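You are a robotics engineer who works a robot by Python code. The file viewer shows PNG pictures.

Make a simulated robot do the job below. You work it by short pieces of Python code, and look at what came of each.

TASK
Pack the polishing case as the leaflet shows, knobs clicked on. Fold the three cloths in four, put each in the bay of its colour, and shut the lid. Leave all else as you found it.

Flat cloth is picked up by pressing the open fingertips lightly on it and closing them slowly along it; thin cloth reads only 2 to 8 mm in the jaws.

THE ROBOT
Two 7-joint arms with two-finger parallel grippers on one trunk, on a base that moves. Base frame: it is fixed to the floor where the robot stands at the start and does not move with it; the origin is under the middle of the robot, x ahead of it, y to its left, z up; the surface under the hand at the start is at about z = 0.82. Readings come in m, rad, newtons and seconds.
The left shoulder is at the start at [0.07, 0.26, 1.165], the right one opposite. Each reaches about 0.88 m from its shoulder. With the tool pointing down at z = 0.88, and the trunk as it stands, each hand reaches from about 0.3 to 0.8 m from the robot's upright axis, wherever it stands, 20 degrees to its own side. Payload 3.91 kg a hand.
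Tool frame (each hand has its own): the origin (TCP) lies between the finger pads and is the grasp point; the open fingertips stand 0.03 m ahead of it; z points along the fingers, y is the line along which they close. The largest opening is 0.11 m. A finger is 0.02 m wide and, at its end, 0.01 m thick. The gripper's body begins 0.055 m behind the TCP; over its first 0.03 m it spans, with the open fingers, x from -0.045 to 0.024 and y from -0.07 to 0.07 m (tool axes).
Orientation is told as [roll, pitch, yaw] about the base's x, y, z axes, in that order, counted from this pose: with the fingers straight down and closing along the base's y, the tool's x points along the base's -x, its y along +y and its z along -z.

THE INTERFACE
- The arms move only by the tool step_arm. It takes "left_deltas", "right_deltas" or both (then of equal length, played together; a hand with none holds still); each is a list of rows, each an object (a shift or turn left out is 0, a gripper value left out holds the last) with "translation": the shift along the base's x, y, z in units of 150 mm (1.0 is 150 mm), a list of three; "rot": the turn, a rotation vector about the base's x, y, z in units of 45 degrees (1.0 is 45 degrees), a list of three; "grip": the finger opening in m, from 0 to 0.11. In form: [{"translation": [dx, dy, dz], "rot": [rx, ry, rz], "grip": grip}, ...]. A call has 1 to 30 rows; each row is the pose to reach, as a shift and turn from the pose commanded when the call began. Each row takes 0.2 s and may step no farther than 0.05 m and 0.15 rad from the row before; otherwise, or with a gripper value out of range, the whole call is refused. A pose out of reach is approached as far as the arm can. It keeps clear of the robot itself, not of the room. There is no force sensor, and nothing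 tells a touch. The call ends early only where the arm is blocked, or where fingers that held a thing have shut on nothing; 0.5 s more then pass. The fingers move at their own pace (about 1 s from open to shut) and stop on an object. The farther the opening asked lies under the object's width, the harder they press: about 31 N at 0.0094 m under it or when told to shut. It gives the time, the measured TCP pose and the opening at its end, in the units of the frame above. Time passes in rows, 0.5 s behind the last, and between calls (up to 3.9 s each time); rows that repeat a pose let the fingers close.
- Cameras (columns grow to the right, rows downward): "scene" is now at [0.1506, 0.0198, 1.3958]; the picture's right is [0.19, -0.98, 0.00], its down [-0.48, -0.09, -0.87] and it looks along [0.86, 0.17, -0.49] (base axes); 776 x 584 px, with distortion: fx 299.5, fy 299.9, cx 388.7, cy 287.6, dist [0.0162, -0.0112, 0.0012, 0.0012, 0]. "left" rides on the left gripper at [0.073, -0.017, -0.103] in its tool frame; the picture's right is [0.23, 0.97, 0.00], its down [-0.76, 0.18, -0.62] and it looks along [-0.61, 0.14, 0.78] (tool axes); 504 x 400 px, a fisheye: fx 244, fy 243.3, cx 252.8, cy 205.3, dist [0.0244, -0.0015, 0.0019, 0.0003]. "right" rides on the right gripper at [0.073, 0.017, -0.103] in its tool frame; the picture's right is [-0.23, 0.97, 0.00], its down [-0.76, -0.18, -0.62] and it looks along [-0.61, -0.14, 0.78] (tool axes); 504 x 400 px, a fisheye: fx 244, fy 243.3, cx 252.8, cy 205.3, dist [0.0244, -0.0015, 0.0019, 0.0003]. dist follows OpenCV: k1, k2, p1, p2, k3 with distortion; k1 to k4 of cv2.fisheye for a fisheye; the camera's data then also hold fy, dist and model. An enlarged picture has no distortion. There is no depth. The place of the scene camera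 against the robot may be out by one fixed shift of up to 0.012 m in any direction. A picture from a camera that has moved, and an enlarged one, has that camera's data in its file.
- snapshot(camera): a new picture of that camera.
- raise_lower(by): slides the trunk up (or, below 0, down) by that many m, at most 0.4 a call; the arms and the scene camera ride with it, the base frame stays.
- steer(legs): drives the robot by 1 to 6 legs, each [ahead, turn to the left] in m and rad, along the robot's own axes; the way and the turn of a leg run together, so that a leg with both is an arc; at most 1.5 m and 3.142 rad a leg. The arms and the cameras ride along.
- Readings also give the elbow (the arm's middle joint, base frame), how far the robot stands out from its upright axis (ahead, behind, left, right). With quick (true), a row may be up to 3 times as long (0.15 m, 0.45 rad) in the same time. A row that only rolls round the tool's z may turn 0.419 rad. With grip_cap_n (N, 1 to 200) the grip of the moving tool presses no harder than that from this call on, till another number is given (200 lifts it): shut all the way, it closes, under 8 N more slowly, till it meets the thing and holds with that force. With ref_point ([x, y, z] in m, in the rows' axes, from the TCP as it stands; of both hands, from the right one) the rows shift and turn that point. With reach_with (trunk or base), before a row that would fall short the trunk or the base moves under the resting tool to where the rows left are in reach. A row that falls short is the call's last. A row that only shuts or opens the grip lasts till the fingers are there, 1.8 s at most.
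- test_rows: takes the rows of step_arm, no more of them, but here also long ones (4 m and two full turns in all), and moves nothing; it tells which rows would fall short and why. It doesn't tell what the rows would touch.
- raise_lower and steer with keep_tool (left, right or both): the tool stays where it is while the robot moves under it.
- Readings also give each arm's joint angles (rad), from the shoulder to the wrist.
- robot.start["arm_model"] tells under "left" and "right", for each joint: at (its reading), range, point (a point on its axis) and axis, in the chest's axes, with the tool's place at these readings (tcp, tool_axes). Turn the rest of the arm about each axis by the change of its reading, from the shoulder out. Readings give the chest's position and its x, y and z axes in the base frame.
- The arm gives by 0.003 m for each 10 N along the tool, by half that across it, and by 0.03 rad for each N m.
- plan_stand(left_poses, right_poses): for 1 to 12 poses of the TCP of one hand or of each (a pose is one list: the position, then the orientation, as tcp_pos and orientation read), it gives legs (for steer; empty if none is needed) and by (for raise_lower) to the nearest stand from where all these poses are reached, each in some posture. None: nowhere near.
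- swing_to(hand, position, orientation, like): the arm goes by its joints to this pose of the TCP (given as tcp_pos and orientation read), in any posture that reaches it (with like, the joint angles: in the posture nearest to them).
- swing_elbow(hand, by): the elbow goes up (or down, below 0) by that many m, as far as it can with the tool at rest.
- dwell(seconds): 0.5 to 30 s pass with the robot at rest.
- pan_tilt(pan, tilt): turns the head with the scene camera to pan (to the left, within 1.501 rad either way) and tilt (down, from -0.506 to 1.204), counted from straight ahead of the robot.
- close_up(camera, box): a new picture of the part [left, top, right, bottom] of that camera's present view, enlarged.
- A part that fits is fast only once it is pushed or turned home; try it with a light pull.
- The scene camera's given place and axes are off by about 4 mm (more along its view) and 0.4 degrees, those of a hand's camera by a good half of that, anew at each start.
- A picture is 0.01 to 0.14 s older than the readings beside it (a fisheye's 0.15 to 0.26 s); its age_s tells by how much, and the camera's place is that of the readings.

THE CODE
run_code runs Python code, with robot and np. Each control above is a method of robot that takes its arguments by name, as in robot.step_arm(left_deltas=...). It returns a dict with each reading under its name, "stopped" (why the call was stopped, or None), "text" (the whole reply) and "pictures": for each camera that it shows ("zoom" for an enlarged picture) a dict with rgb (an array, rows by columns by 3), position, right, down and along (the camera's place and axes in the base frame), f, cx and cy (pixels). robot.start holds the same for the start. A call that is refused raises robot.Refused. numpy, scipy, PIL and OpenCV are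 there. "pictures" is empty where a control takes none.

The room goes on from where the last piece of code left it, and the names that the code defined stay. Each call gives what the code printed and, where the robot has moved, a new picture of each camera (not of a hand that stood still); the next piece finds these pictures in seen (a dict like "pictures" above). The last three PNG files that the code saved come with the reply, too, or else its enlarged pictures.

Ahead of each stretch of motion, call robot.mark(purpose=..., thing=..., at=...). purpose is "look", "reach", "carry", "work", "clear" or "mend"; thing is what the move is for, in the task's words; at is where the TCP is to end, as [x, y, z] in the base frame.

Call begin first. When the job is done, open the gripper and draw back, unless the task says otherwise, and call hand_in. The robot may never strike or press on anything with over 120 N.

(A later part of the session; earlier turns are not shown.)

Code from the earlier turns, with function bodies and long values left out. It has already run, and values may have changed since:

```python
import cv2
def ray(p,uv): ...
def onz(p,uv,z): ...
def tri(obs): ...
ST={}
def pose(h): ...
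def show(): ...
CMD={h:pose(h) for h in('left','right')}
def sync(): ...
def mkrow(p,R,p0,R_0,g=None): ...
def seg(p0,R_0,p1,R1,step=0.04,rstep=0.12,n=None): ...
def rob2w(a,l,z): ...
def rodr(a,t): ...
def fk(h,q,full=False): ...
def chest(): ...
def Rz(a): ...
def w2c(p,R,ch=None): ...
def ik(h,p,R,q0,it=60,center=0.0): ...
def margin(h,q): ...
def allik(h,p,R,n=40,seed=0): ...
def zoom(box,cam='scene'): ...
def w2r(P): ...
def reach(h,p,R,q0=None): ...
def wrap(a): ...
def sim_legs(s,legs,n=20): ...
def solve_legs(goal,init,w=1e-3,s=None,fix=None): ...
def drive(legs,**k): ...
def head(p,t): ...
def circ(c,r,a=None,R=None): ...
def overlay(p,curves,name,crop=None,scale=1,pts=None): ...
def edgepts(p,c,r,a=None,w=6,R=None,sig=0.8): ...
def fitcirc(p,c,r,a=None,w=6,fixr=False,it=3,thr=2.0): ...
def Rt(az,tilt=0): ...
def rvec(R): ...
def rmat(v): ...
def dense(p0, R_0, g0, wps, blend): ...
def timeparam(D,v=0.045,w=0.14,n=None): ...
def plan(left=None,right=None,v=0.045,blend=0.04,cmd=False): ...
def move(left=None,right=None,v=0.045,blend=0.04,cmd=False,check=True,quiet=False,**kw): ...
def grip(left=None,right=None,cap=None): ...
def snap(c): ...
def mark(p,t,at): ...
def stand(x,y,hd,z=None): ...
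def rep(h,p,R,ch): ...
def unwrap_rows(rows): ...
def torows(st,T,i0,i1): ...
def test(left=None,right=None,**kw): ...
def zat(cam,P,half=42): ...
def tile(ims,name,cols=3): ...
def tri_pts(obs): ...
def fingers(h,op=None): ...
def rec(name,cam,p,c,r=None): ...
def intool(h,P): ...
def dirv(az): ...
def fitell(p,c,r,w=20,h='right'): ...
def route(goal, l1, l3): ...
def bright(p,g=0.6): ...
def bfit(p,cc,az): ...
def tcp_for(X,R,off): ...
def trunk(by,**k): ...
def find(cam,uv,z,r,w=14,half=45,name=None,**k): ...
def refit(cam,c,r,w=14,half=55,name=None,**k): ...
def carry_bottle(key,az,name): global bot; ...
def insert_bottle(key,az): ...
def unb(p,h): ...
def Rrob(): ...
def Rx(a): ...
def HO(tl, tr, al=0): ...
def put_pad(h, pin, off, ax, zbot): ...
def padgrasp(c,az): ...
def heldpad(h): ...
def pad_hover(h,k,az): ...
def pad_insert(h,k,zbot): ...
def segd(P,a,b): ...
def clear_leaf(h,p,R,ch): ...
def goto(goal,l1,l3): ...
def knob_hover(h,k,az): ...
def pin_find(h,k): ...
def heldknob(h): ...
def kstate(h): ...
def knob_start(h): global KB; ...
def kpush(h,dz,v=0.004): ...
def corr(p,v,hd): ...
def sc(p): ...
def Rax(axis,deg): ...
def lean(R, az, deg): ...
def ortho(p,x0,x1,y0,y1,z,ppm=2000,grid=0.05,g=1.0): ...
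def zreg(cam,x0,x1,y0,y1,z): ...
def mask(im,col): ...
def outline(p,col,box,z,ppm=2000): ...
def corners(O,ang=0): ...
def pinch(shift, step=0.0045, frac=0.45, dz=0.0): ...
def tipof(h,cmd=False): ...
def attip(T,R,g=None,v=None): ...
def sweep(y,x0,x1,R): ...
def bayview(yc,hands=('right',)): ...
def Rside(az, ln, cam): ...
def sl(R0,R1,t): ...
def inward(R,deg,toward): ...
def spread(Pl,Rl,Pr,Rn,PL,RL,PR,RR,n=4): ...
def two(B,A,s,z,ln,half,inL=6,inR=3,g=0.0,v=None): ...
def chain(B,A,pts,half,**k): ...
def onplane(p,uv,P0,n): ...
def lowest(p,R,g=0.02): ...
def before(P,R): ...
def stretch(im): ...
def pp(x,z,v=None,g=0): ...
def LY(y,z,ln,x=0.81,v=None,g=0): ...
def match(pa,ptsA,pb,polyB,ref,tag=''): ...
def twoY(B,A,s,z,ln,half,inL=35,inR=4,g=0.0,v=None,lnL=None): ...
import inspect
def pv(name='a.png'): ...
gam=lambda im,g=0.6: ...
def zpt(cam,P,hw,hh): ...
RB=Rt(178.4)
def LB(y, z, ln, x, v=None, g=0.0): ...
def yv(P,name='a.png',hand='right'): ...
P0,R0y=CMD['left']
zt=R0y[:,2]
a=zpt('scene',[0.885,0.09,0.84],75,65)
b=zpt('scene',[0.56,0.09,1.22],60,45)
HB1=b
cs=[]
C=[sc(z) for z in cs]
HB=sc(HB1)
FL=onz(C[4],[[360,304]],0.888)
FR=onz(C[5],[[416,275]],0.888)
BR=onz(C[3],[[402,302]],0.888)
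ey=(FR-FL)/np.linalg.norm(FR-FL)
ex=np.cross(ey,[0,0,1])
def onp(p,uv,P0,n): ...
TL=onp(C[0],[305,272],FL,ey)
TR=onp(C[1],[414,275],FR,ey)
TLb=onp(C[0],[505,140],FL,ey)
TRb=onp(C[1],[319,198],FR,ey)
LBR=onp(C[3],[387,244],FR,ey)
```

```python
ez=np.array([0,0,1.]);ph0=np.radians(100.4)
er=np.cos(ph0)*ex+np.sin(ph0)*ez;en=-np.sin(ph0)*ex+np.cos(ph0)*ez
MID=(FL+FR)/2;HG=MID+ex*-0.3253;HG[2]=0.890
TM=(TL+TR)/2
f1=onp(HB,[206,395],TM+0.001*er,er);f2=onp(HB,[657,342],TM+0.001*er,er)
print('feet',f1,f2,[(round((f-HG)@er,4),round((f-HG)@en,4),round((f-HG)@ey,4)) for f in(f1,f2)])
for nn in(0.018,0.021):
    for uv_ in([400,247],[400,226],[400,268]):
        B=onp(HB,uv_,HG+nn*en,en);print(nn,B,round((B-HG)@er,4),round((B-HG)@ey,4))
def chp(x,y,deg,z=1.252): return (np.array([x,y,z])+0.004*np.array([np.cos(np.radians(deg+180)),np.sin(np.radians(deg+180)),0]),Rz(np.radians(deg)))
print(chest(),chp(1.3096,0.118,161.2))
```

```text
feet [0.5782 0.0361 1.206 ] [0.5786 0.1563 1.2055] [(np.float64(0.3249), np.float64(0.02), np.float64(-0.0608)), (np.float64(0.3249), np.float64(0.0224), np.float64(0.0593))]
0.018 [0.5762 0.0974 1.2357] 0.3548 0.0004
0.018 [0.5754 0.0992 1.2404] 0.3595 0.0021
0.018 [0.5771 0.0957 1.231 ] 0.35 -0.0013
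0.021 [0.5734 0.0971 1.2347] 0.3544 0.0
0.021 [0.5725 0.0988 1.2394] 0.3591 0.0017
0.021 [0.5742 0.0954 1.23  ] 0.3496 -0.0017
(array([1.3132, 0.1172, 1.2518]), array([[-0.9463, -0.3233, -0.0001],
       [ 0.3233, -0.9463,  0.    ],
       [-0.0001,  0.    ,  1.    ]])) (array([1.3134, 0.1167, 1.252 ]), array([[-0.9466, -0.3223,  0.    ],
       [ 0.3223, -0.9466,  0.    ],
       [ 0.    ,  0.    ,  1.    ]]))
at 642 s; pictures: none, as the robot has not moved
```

```python
def bar(phi,r=0.3545,n=0.021,yy=0.0):
    a=np.radians(phi);return HG+r*(np.cos(a)*ex+np.sin(a)*ez)+n*(-np.sin(a)*ex+np.cos(a)*ez)+yy*ey
def Rlid(tau,sg,skew=0):
    t=np.radians(tau);z=-np.sin(t)*ex-np.cos(t)*ez;x=sg*ey;y=np.cross(z,x)
    R=np.c_[x,y,z];k=np.radians(skew)   # skew>0: fingers point toward +y
    z2=np.cos(k)*z+np.sin(k)*ey;return np.c_[np.cross(y,z2),y,z2]
xP=0.876
pP=[LB(0.47,1.03,0,xP,0.03),LB(0.465,0.985,3,xP,0.02),LB(0.40,0.975,10,xP,0.015),LB(0.35,0.95,20,xP,0.015),LB(0.30,0.92,30,xP,0.012),LB(0.255,0.888,36,xP,0.01),LB(0.238,0.868,38,xP,0.008),LB(0.226,0.847,38,xP,0.008)]
def mg(h,p,R,ch):
    r=rep(h,p,R,ch);return -1 if isinstance(r[0],str) else r[1]
for st in((1.31,0.118,185),(1.35,0.12,185),(1.38,0.12,185),(1.38,0.10,175),(1.36,0.05,175),(1.38,0.12,195)):
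    ch=chp(*st);print(st,'purple',[mg('right',P[0],P[1],ch) for P in pP[1:]])
    for h,sk in(('left',15),('right',-15)):
        for sg in(1,-1):
            o=[mg(h,bar(f)+0.02*-Rlid(t,sg,sk)[:,2],Rlid(t,sg,sk),ch) for f,t in((100.4,70),(75,62),(50,50),(25,35),(0,20))]
            print('   ',h,sg,o)
```

```text
(1.31, 0.118, 185) purple [0.21, 0.22, 0.25, 0.21, 0.18, 0.12, 0.09]
    left 1 [0.27, 0.15, 0.07, -1, 0.04]
    left -1 [0.58, 0.41, 0.07, -1, 0.04]
    right 1 [0.55, 0.32, 0.07, -1, -1]
    right -1 [0.41, 0.03, 0.07, -1, -1]
(1.35, 0.12, 185) purple [0.22, 0.27, 0.23, 0.18, 0.14, 0.11, 0.08]
    left 1 [0.3, 0.15, 0.19, -1, 0.14]
    left -1 [0.54, 0.46, 0.2, -1, 0.14]
    right 1 [0.64, 0.35, 0.18, 0.03, 0.13]
    right -1 [0.41, 0.15, 0.18, 0.03, 0.13]
(1.38, 0.12, 185) purple [0.24, 0.27, 0.22, 0.16, 0.11, 0.08, 0.08]
    left 1 [0.3, 0.09, 0.29, 0.08, 0.22]
    left -1 [0.49, 0.49, 0.29, 0.08, 0.22]
    right 1 [0.62, 0.37, 0.27, 0.09, 0.23]
    right -1 [0.4, 0.23, 0.27, 0.09, 0.23]
(1.38, 0.1, 175) purple [0.3, 0.31, 0.25, 0.19, 0.03, -1, -1]
    left 1 [0.42, 0.22, 0.16, -1, 0.12]
    left -1 [0.71, 0.41, 0.16, -1, 0.12]
    right 1 [0.4, 0.44, 0.36, 0.19, 0.25]
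    right -1 [0.25, 0.1, 0.36, 0.19, 0.25]
(1.36, 0.05, 175) purple [0.27, 0.28, 0.23, 0.17, 0.13, 0.08, 0.05]
    left 1 [0.37, 0.2, 0.23, 0.05, 0.19]
    left -1 [0.6, 0.38, 0.23, 0.05, 0.19]
    right 1 [0.56, 0.44, 0.21, 0.03, 0.16]
    right -1 [0.33, 0.15, 0.21, 0.03, 0.16]
(1.38, 0.12, 195) purple [0.11, 0.2, 0.18, 0.13, 0.1, 0.08, 0.08]
    left 1 [0.11, 0.41, 0.4, 0.24, 0.03]
    left -1 [0.2, 0.42, 0.4, 0.24, 0.32]
    right 1 [0.64, 0.31, 0.1, -1, 0.09]
    right -1 [0.56, 0.09, 0.1, -1, 0.09]
at 642 s; pictures: none, as the robot has not moved
```

```python
import time,itertools
t0=time.time();res=[]
for st in itertools.product((1.33,1.37),(0.08,0.15,0.22),(185,195,205)):
    ch=chp(*st);mp=min(mg('right',P[0],P[1],ch) for P in (pP[1],pP[4],pP[-1]))
    if mp<0.03: print(st,'purple',mp);continue
    for h,sks in(('right',(-30,-10)),('left',(10,30))):
        for sk in sks:
            sg=1 if h=='right' else -1
            o=[mg(h,bar(f)-0.012*Rlid(t,sg,sk)[:,2],Rlid(t,sg,sk),ch) for f,t in((100.4,45),(55,35),(25,30),(0,35))]
            res.append((min(o),mp,st,h,sk,o))
    if time.time()-t0>100: break
for r in sorted(res,key=lambda r:-min(r[0],r[1]*1.5))[:14]: print(r)
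print(time.time()-t0)
```

```text
(1.33, 0.15, 205) purple -1
(1.33, 0.22, 185) purple -1
(1.33, 0.22, 205) purple -1
(1.37, 0.15, 185) purple -1
(1.37, 0.15, 205) purple -1
(1.37, 0.22, 185) purple -1
(0.14, 0.09, (1.37, 0.08, 185), 'left', 30, [0.25, 0.55, 0.14, 0.2])
(0.14, 0.04, (1.37, 0.22, 195), 'left', 30, [0.17, 0.59, 0.14, 0.17])
(0.05, 0.12, (1.33, 0.15, 195), 'left', 30, [0.24, 0.49, 0.05, 0.11])
(0.05, 0.03, (1.33, 0.08, 195), 'left', 30, [0.05, 0.5, 0.17, 0.22])
(0.04, 0.04, (1.37, 0.22, 195), 'left', 10, [0.04, 0.46, 0.13, 0.13])
(-1, 0.12, (1.33, 0.08, 185), 'right', -30, [0.64, 0.2, -1, -1])
(-1, 0.12, (1.33, 0.08, 185), 'right', -10, [0.42, 0.31, -1, -1])
(-1, 0.12, (1.33, 0.08, 185), 'left', 10, [0.19, 0.4, 0.13, -1])
(-1, 0.12, (1.33, 0.08, 185), 'left', 30, [0.41, 0.41, 0.03, -1])
(-1, 0.03, (1.33, 0.08, 195), 'right', -30, [0.57, 0.03, -1, -1])
(-1, 0.03, (1.33, 0.08, 195), 'right', -10, [0.36, 0.14, -1, -1])
(-1, 0.03, (1.33, 0.08, 195), 'left', 10, [-1, 0.26, 0.08, -1])
(-1, 0.07, (1.33, 0.08, 205), 'right', -30, [0.49, -1, -1, -1])
(-1, 0.07, (1.33, 0.08, 205), 'right', -10, [0.3, -1, -1, -1])
8.40822434425354
at 642 s; pictures: none, as the robot has not moved
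```

```python
for st in itertools.product((1.36,1.38),(0.11,),(183,187,191)):
    ch=chp(*st);print(st,'purple',[mg('right',P[0],P[1],ch) for P in pP])
    for sk in(20,35):
        print('     ',sk,[mg('left',bar(f)-0.012*Rlid(t,-1,sk)[:,2],Rlid(t,-1,sk),ch) for f,t in((100.4,50),(80,42),(55,35),(40,30),(25,28),(12,30),(0,32))])
ch=chp(1.38,0.11,187)
for P in pP: print(rep('right',P[0],P[1],ch))
```

```text
(1.36, 0.11, 183) purple [0.21, 0.24, 0.28, 0.23, 0.18, 0.13, 0.1, 0.07]
      20 [0.44, 0.51, 0.47, 0.23, 0.06, 0.03, 0.08]
      35 [0.54, 0.67, 0.43, 0.19, 0.03, -1, 0.11]
(1.36, 0.11, 187) purple [0.16, 0.2, 0.25, 0.21, 0.16, 0.13, 0.1, 0.1]
      20 [0.3, 0.51, 0.48, 0.3, 0.13, 0.08, 0.16]
      35 [0.4, 0.64, 0.5, 0.26, 0.1, 0.07, 0.16]
(1.36, 0.11, 191) purple [0.1, 0.14, 0.22, 0.2, 0.15, 0.12, 0.1, 0.1]
      20 [0.14, 0.41, 0.5, 0.36, 0.19, 0.14, 0.21]
      35 [0.24, 0.54, 0.57, 0.32, 0.16, 0.12, 0.21]
(1.38, 0.11, 183) purple [0.22, 0.25, 0.28, 0.23, 0.16, 0.12, 0.09, 0.06]
      20 [0.37, 0.52, 0.47, 0.3, 0.13, 0.08, 0.16]
      35 [0.47, 0.68, 0.5, 0.26, 0.1, 0.07, 0.16]
(1.38, 0.11, 187) purple [0.18, 0.21, 0.25, 0.21, 0.15, 0.11, 0.08, 0.08]
      20 [0.21, 0.48, 0.49, 0.36, 0.19, 0.14, 0.21]
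      35 [0.3, 0.61, 0.57, 0.33, 0.16, 0.13, 0.21]
(1.38, 0.11, 191) purple [0.12, 0.16, 0.22, 0.19, 0.14, 0.1, 0.08, 0.08]
      20 [0.03, 0.38, 0.51, 0.43, 0.26, 0.2, 0.26]
      35 [0.12, 0.5, 0.64, 0.4, 0.23, 0.19, 0.27]
(array([ 2.23,  0.97, -2.29,  2.01, -1.29,  0.26, -0.47]), 0.18, 'elbow', array([1.05, 0.63, 1.38]), 'wrist', array([0.89, 0.47, 1.25]))
(array([ 2.1 ,  0.94, -2.27,  2.02, -1.26,  0.14, -0.42]), 0.21, 'elbow', array([1.03, 0.62, 1.36]), 'wrist', array([0.89, 0.45, 1.2 ]))
(array([ 2.05,  0.66, -2.3 ,  2.05, -1.21,  0.13, -0.15]), 0.25, 'elbow', array([0.97, 0.54, 1.38]), 'wrist', array([0.88, 0.36, 1.19]))
(array([ 1.98,  0.35, -2.36,  1.97, -1.2 ,  0.15,  0.05]), 0.21, 'elbow', array([0.93, 0.43, 1.38]), 'wrist', array([0.88, 0.27, 1.16]))
(array([ 1.88,  0.05, -2.42,  1.8 , -1.23,  0.25,  0.14]), 0.15, 'elbow', array([0.92, 0.31, 1.35]), 'wrist', array([0.88, 0.19, 1.11]))
(array([ 1.77, -0.15, -2.46,  1.57, -1.29,  0.34,  0.13]), 0.11, 'elbow', array([0.93, 0.24, 1.3 ]), 'wrist', array([0.88, 0.13, 1.07]))
(array([ 1.7 , -0.23, -2.48,  1.44, -1.33,  0.36,  0.1 ]), 0.08, 'elbow', array([0.93, 0.21, 1.27]), 'wrist', array([0.88, 0.1 , 1.04]))
(array([ 1.63, -0.26, -2.49,  1.35, -1.34,  0.35,  0.07]), 0.08, 'elbow', array([0.94, 0.2 , 1.25]), 'wrist', array([0.88, 0.09, 1.02]))
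at 642 s; pictures: none, as the robot has not moved
```

```python
mark('carry','purple cloth',[0.876,0.32,1.12])
drive([[-0.068,0.452]])
print(ST['text'][:300])
HB2=zpt('scene',bar(100.4),60,45)
print(test(right=pP))
tile([gam(HB2['rgb'],0.6),gam(zpt('scene',pose('right')[0]+[0,0,-0.085],70,65)['rgb'],0.7)],'a.png',2)
```

```text
left [1.0511, -0.2536, 1.0394] [0.347, -0.002, 0.419] 0.0285 [1.936, 1.241, -1.854, 2.438, -1.173, 0.147, -0.038] [1.239, -0.519, 1.298]
right [0.8803, 0.3267, 1.1197] [-0.004, 0.004, 0.119] 0.003 [2.232, 0.649, -2.087, 2.049, -1.25, 0.412, -0.239] [0.997, 0.536, 1.435]
base [1.3782, 0.1138, -3.019] chest [1.379, 0.1102, 1.2518] t 644.2 stopped None
[]
t: 644.2
left_tcp_pos: [1.0511, -0.2536, 1.0394]
left_orientation: [0.347, -0.002, 0.419]
left_opening: 0.0285
left_joint angles: [1.936, 1.241, -1.854, 2.438, -1.173, 0.147, -0.038]
left_elbow: [1.239, -0.519, 1.298]
right_tcp_pos: [0.8803, 0.3267, 1.1197]
right_orientation: [-0.004, 0.004, 0.119]

(35, 'every row is in reach')
at 645 s; pictures: scene, right, left, a.png
```

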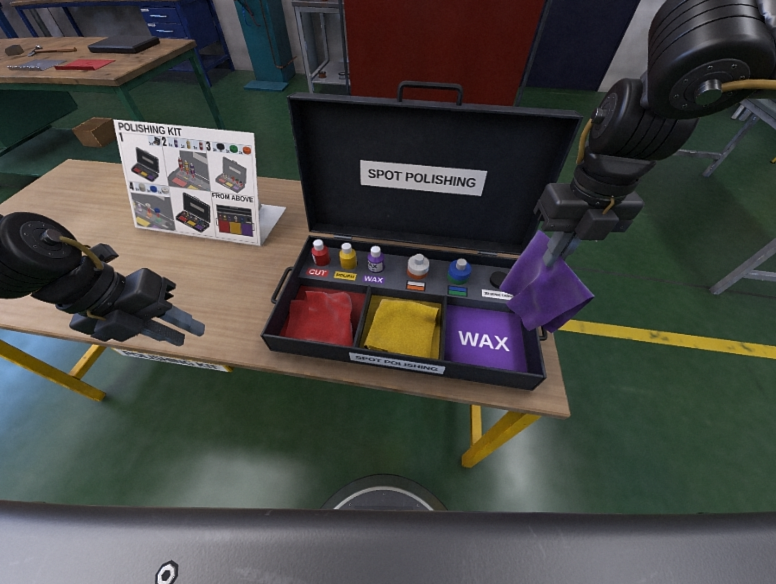

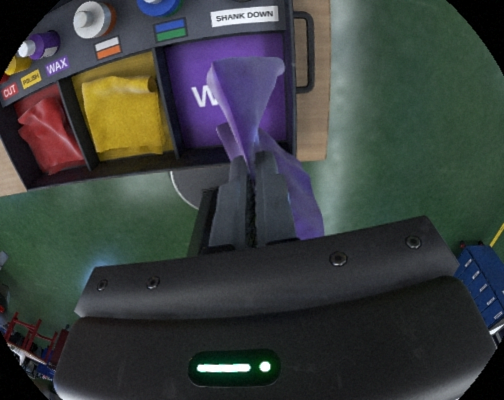

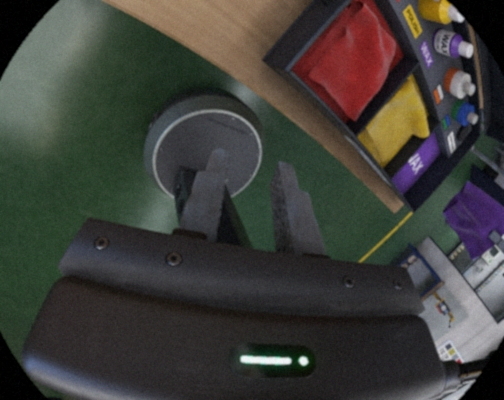

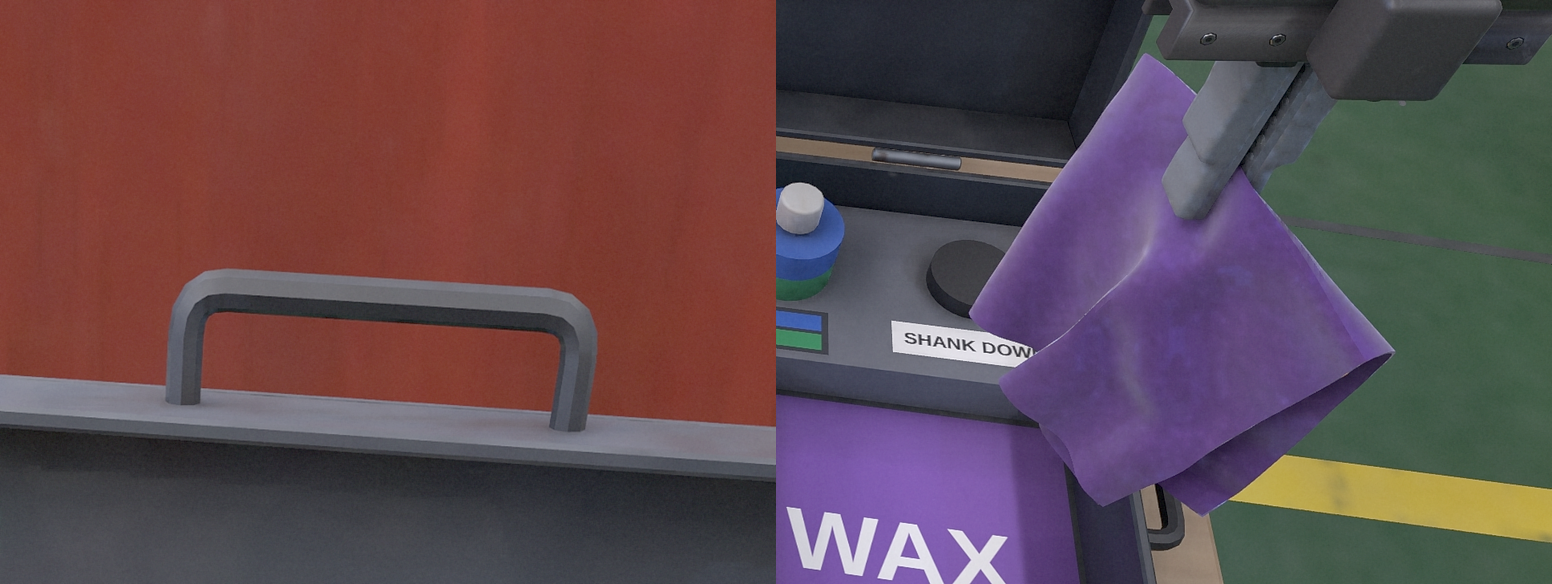

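```python
mark('carry','purple cloth',list(pP[2][0]))
move(right=[LB(0.46,1.045,0,xP,0.03),LB(0.468,0.985,3,xP,0.02)],v=0.03,blend=0.02)
yv([0.885,0.45,0.91],'a.png','left')
```

```text
right 9 rows; at [0.8875 0.4663 1.0157] err mm [ 1.  -0.1  0.7] rot [-0.001 -0.002 -0.002] open 0.003 q [2.103, 0.946, -2.271, 2.032, -1.26, 0.143, -0.422]
at 647 s; pictures: scene, right, a.png
```

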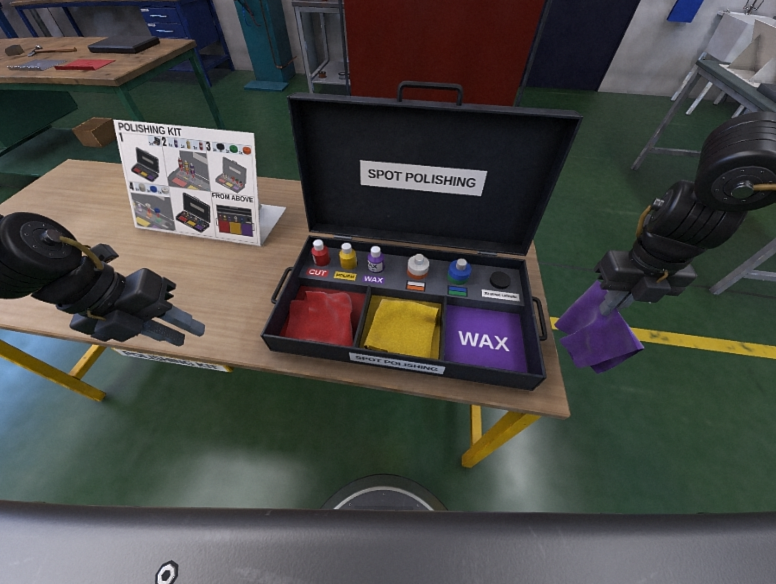

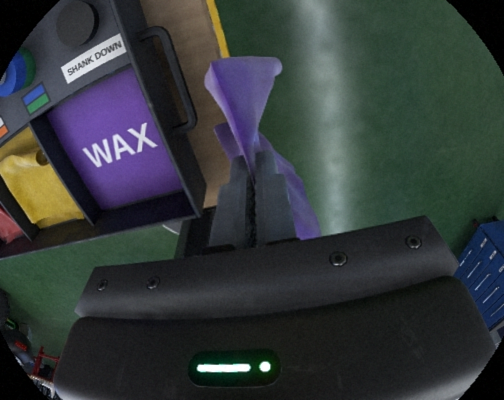

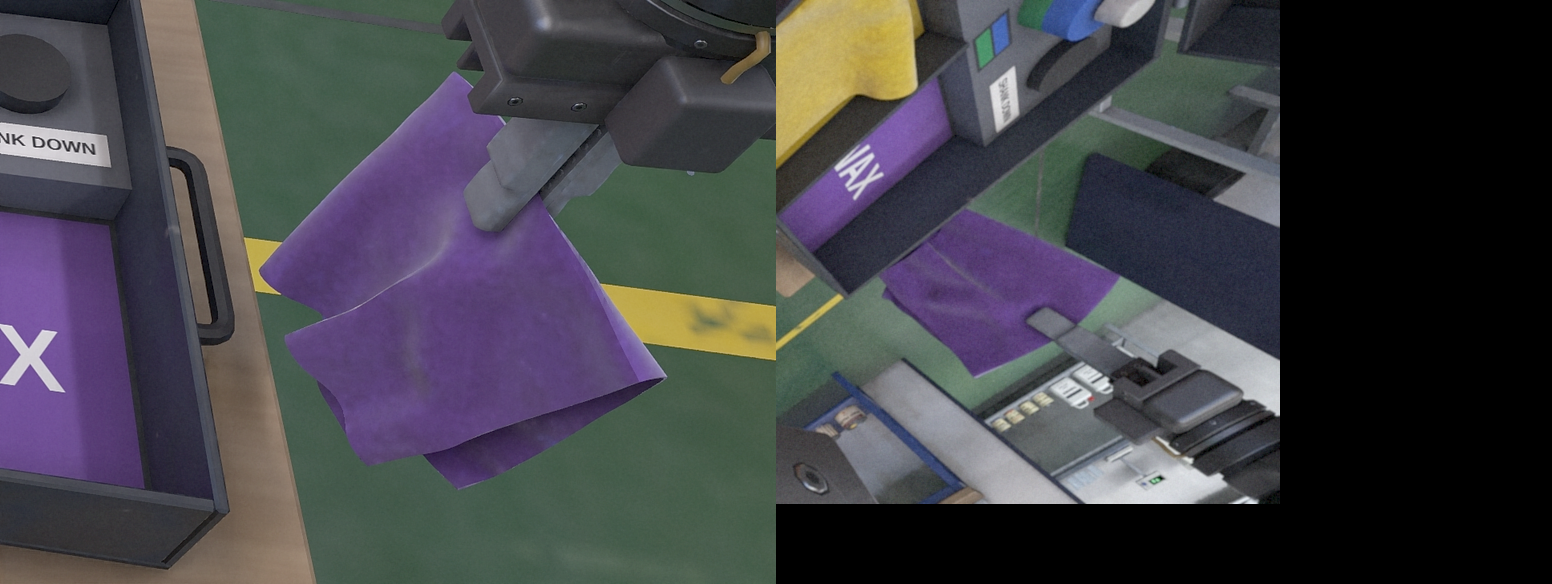

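```python
mark('work','purple cloth',list(pP[-1][0]))
move(right=[LB(0.40,0.972,10,xP,0.015),LB(0.35,0.95,20,xP,0.015),LB(0.305,0.922,30,xP,0.012)],v=0.015,blend=0.02)
yv([0.885,0.35,0.89],'a.png','left')
```

```text
right 15 rows; at [0.8813 0.2907 0.9483] err mm [-0.3  0.7  0.3] rot [0.003 0.003 0.002] open 0.003 q [1.873, 0.079, -2.374, 1.817, -1.281, 0.223, 0.145]
at 652 s; pictures: scene, right, a.png
```

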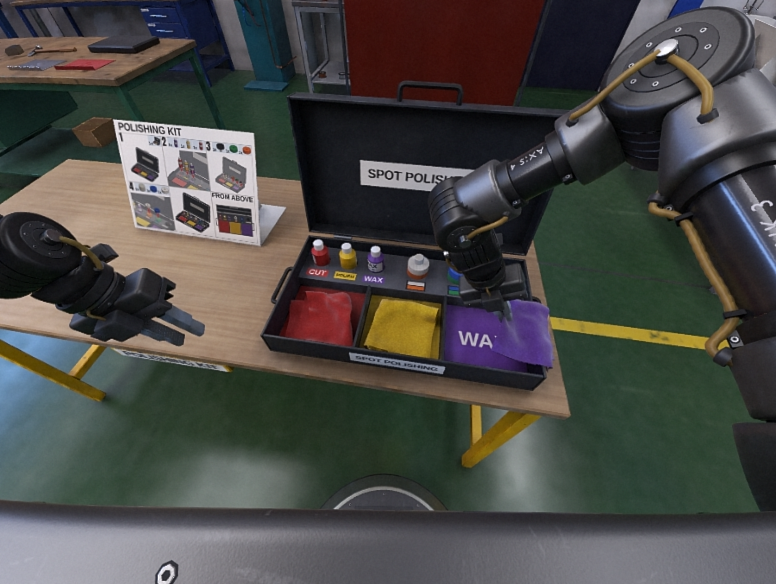

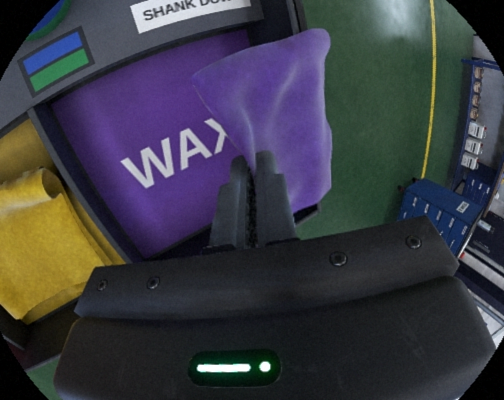

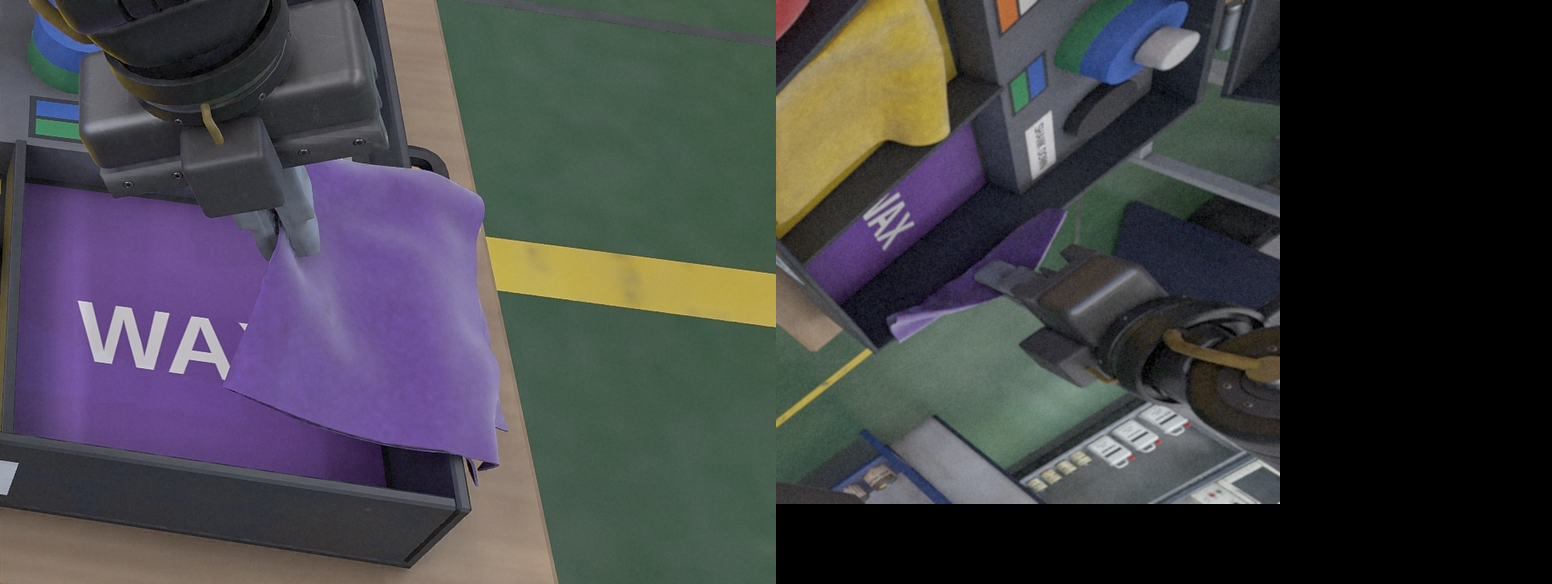

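```python
move(right=[LB(0.258,0.892,36,xP,0.01),LB(0.238,0.870,38,xP,0.008),LB(0.226,0.848,38,xP,0.008)],v=0.01,blend=0.015)
a=zpt('scene',[0.885,0.28,0.85],65,55);b=zoom([150,20,400,260],'right')
tile([gam(a['rgb'],0.7),gam(b['rgb'],0.7)],'a.png',2)
```

```text
right 14 rows; at [0.8793 0.2072 0.8712] err mm [ 0.  -0.3 -0.4] rot [-0.007  0.002 -0.003] open 0.003 q [1.632, -0.248, -2.457, 1.368, -1.36, 0.333, 0.079]
at 655 s; pictures: scene, right, a.png
```

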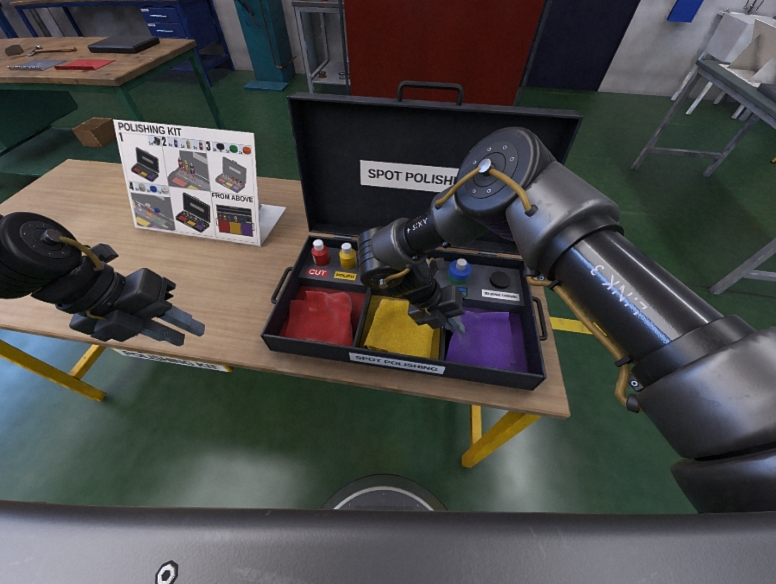

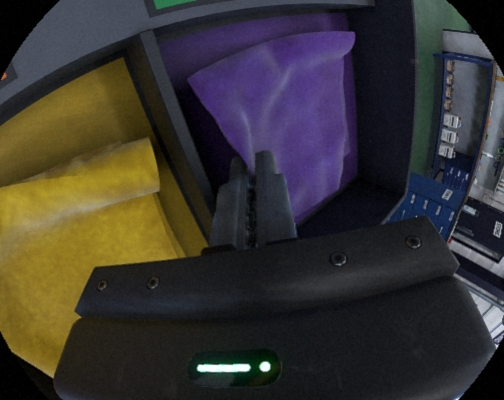

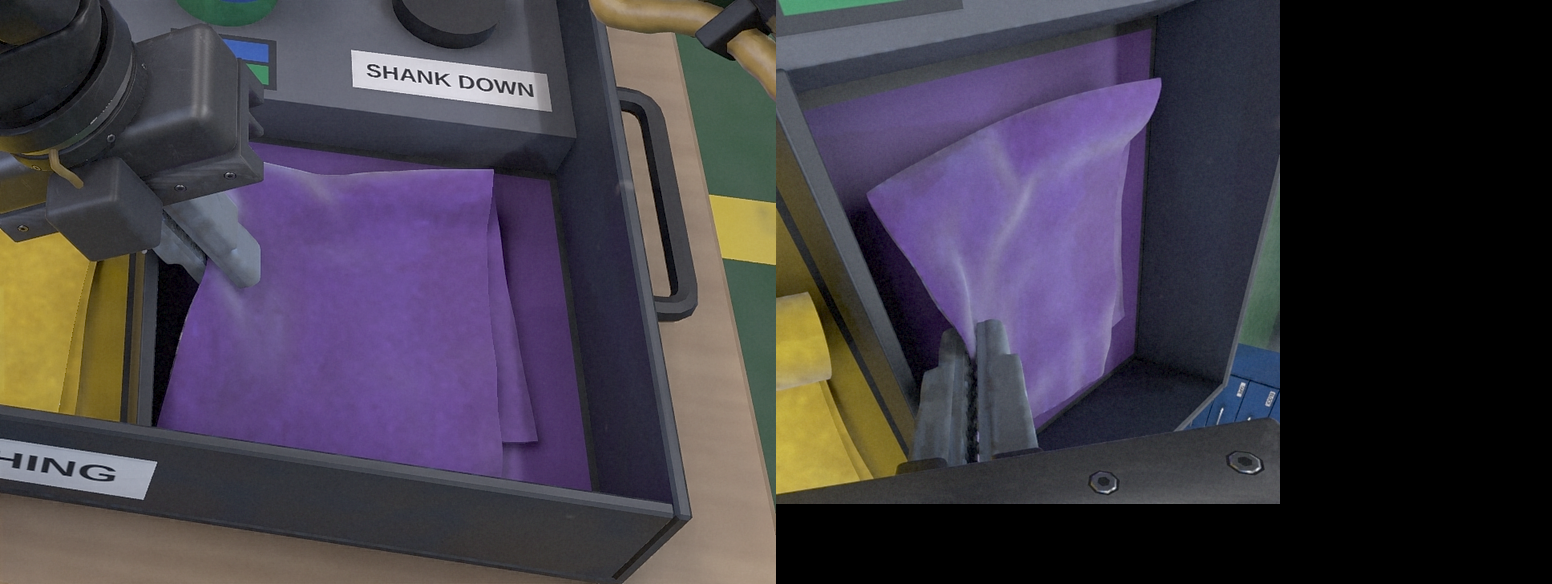

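```python
mark('clear','purple cloth',[0.90,0.27,1.06])
P0,R0p=CMD['right']
move(right=[(P0+[0,0.003,0.003],R0p,0.014,0.004)],v=0.004,quiet=True)
grip(right=0.014)
zt=R0p[:,2]
move(right=[(P0-0.025*zt+[0,0.003,0.006],R0p,0.016,0.012),(P0+[0,-0.02,0.07],lean(RB,88.4,30),0.02,0.03),(np.array([0.90,0.27,1.06]),lean(RB,88.4,5),0.03,0.04)],v=0.03,blend=0.015)
ims=[]
for yc in(-0.10,0.09,0.283):
    ims.append(gam(zpt('scene',[0.885,yc,0.835],55,45)['rgb'],0.7))
q=unb(snap('right'),'right')
tile(ims+[gam(cv2.resize(zpt('right',[0.885,0.283,0.835],90,90)['rgb'],(584,584)),0.7)],'a.png',2)
```

```text
right opening 0.014 None
right 9 rows; at [0.8999 0.2699 1.0599] err mm [-0.1 -0.1 -0.1] rot [-0.     0.004  0.002] open 0.029 q [2.114, 0.44, -2.119, 2.094, -1.164, 0.288, 0.136]
at 658 s; pictures: scene, right, a.png
```

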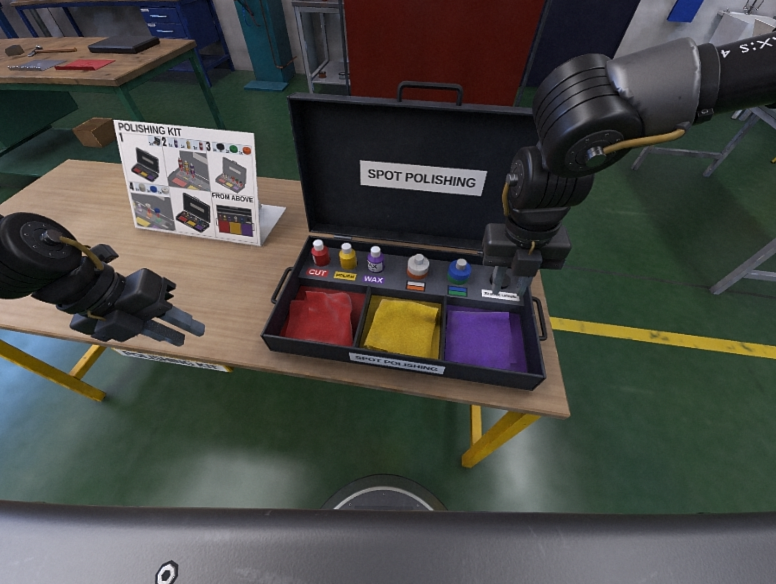

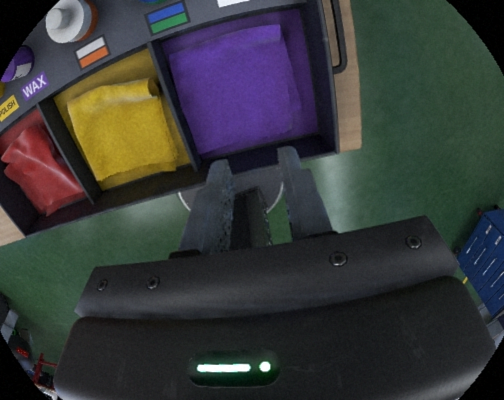

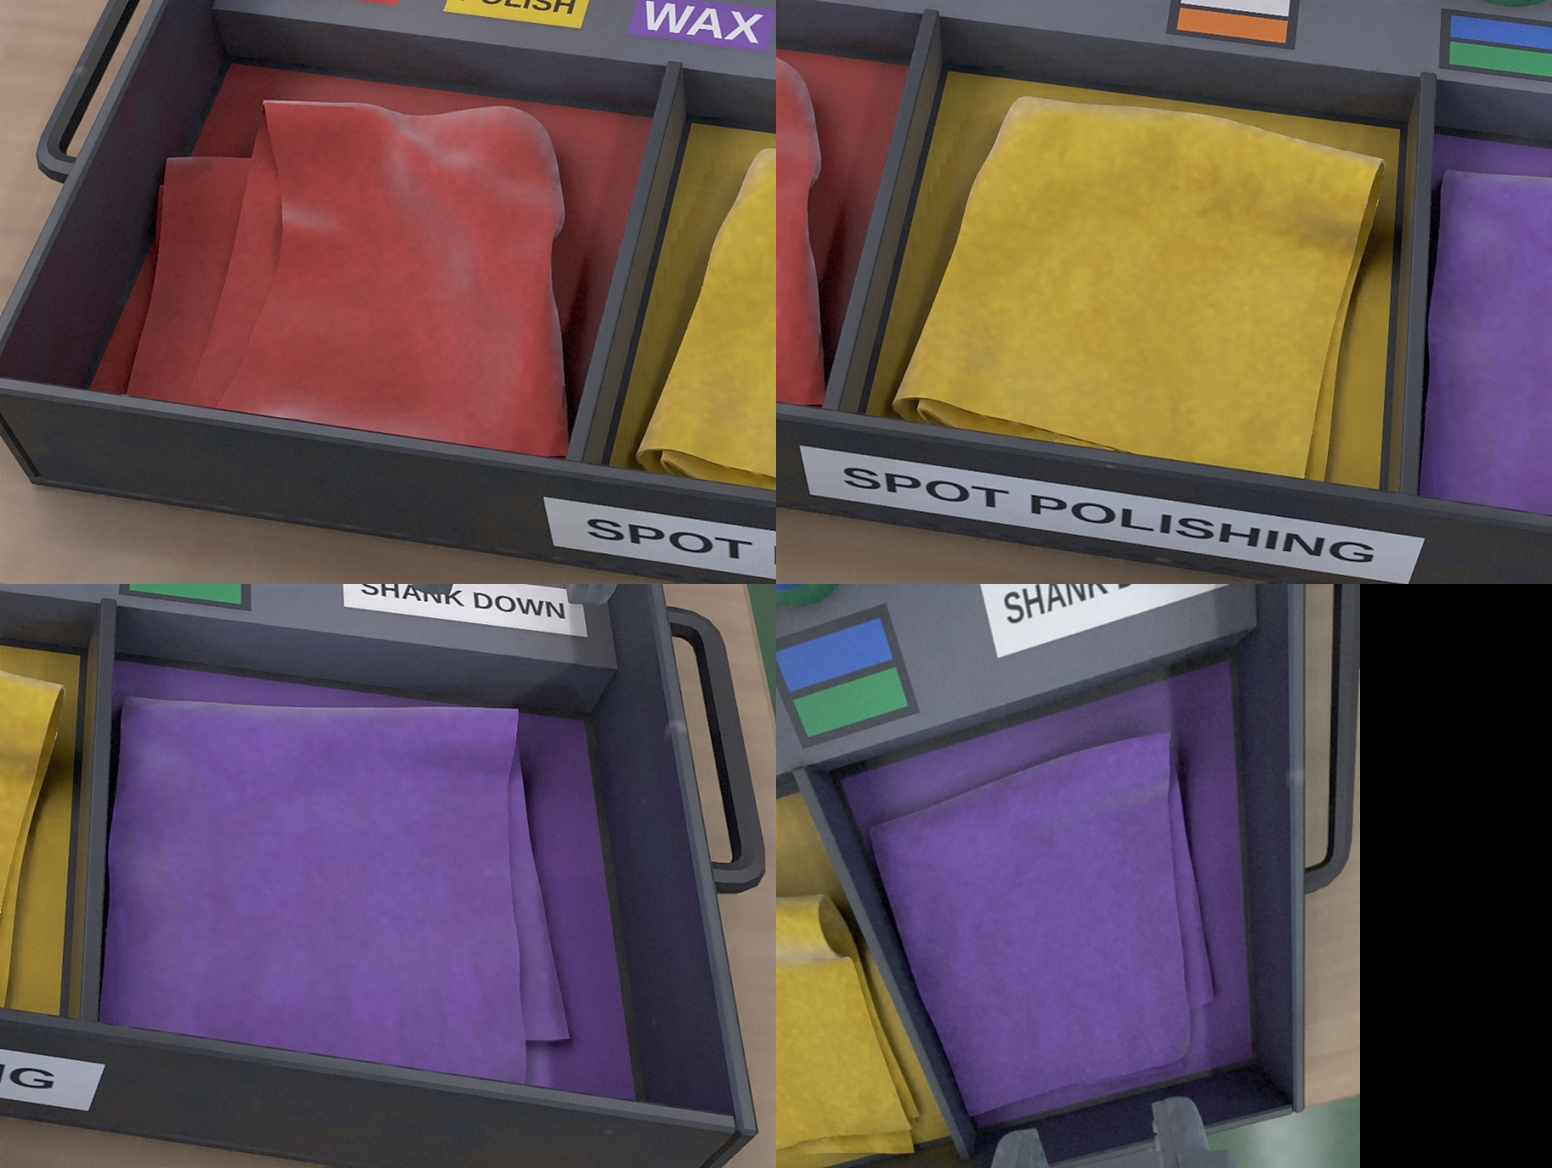

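```python
r1=zreg('right',0.79,0.98,-0.2,0.0,0.835);l1=zreg('left',0.79,0.98,-0.2,0.0,0.835);s1=zreg('scene',0.79,0.98,-0.2,0.0,0.835)
ims=[ortho(p,0.78,0.99,-0.21,0.01,0.830,3000,0.02,0.6) for p in(s1,l1,r1)]
tile(ims,'a.png',3)
tile([gam(cv2.resize(p['rgb'],None,fx=1.5,fy=1.5),0.6) for p in(l1,r1)],'b.png',2)
```

```text
at 658 s; pictures: a.png, b.png
```

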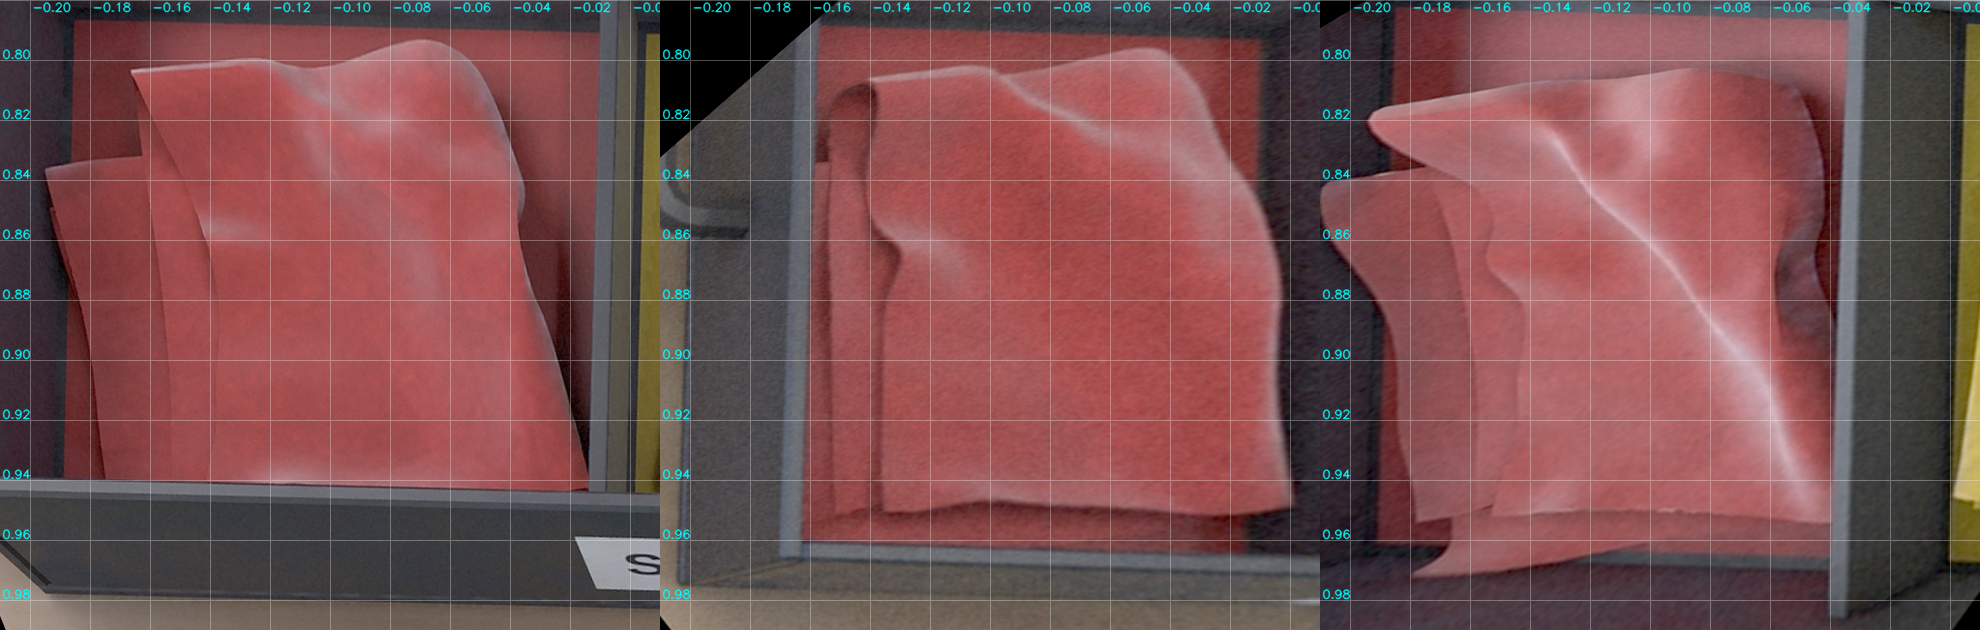

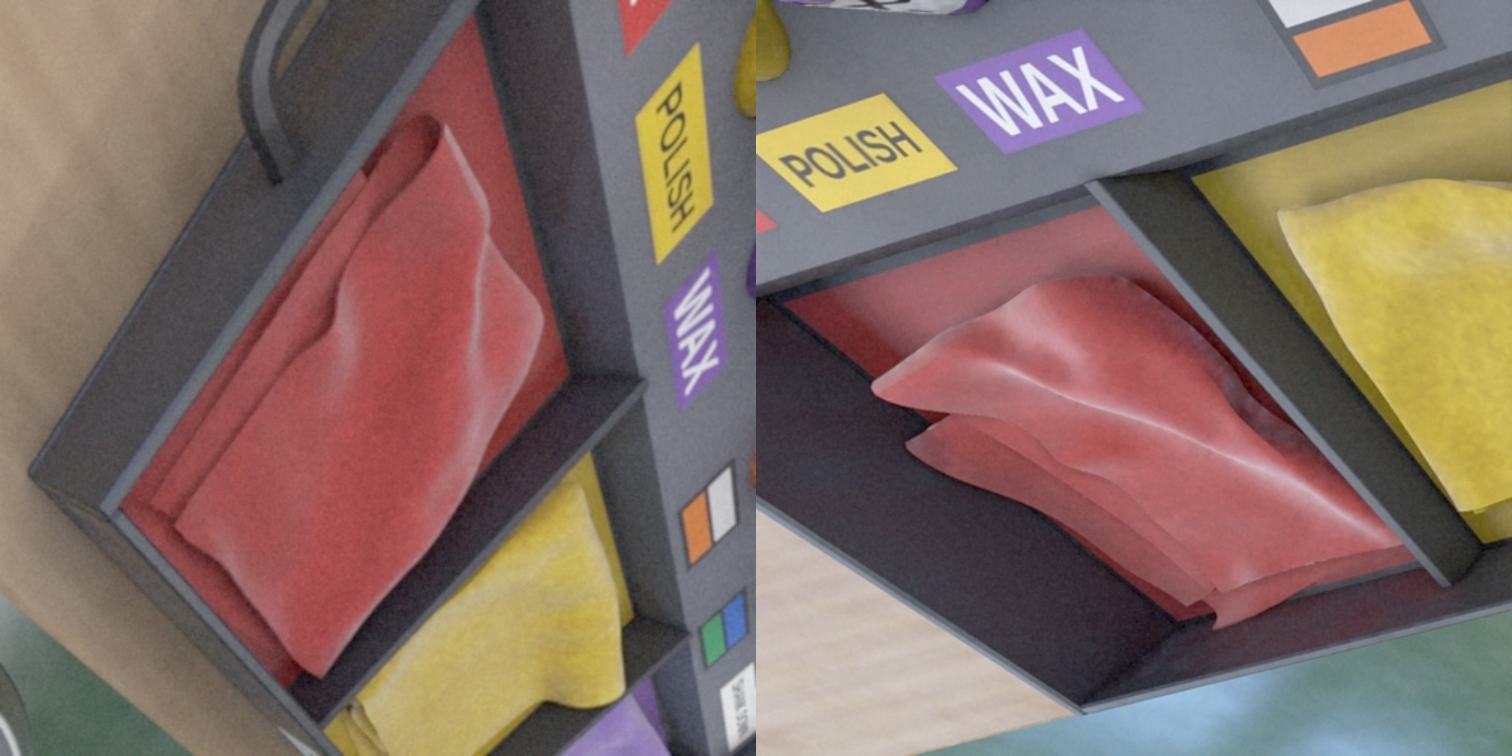

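```python
RS=Rlid(0,-1,0);print(RS)
S0=np.array([0.877,-0.103,0.857])
pl=[(np.array([0.93,-0.15,0.99]),sl(pose('left')[1],RS,0.75),0.055,0.04),(S0+[0,0,0.055],RS,0.06,0.03),(S0+[0,0,0.03],RS,0.06,0.015)]
pr=[(np.array([1.0,0.50,1.08]),Rt(187),0.04,0.03)]
print(test(left=pl+[(S0,RS,0.06,0.008),(S0+[0.008,-0.025,0],RS,0.06,0.005)]));print(test(right=pr))
ch=chest()
for P in pl: print(rep('left',P[0],P[1],ch))
print(rep('right',pr[0][0],pr[0][1],ch))
```

```text
[[-0.0235 -0.9997  0.    ]
 [-0.9997  0.0235  0.    ]
 [-0.      0.     -1.    ]]
(21, 'every row is in reach')
(10, 'every row is in reach')
(array([ 1.89,  0.54, -2.06,  2.06, -1.09,  0.04,  1.05]), 0.38, 'elbow', array([ 1.04, -0.36,  1.35]), 'wrist', array([ 0.94, -0.16,  1.18]))
(array([ 1.7 ,  0.3 , -2.09,  1.68, -1.08,  0.08,  1.23]), 0.38, 'elbow', array([ 0.98, -0.28,  1.29]), 'wrist', array([ 0.88, -0.1 ,  1.1 ]))
(array([ 1.64,  0.29, -2.07,  1.64, -1.08,  0.03,  1.2 ]), 0.38, 'elbow', array([ 0.98, -0.28,  1.26]), 'wrist', array([ 0.88, -0.1 ,  1.08]))
(array([ 2.56,  1.22, -2.39,  2.42, -1.44,  0.29, -0.48]), 0.03, 'elbow', array([1.14, 0.69, 1.37]), 'wrist', array([1.  , 0.5 , 1.27]))
at 658 s; pictures: scene
```

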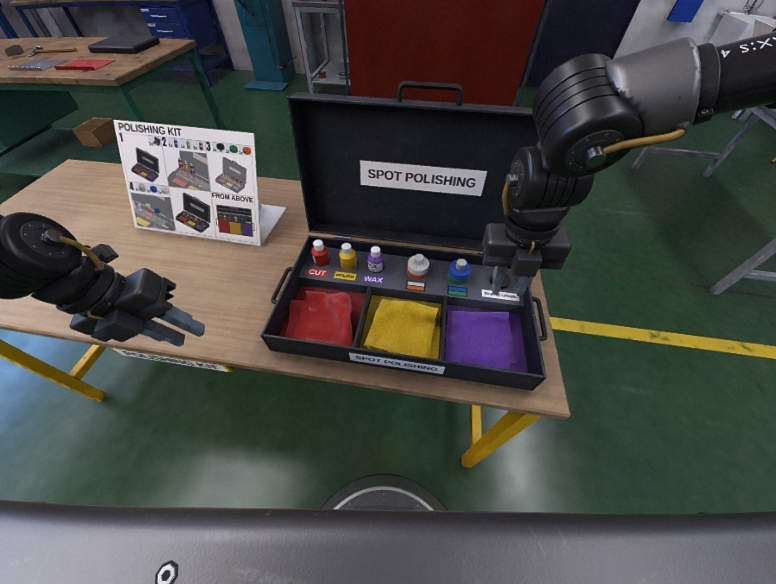

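```python
S0=np.array([0.879,-0.113,0.8575])
mark('reach','red cloth',list(S0))
move(left=[(np.array([0.93,-0.15,0.99]),sl(pose('left')[1],RS,0.75),0.055,0.04),(S0+[0,0,0.06],RS,0.06,0.03),(S0+[0,0,0.02],RS,0.06,0.015),(S0,RS,0.06,0.006)],v=0.04,blend=0.015)
def rv(name='a.png'):
    r1=zreg('right',0.79,0.98,-0.2,0.0,0.835);s1=zreg('scene',0.79,0.98,-0.2,0.0,0.835);l1=unb(snap('left'),'left')
    tile([ortho(p,0.78,0.99,-0.21,0.01,0.830,2800,0.02,0.6) for p in(s1,l1,r1)],name,3)
rv()
```

```text
left 17 rows; at [ 0.8789 -0.1123  0.8602] err mm [-0.1  0.7  2.7] rot [-0.002  0.     0.001] open 0.0595 q [1.532, 0.328, -1.991, 1.587, -1.14, -0.044, 1.117]
at 662 s; pictures: scene, left, a.png
```

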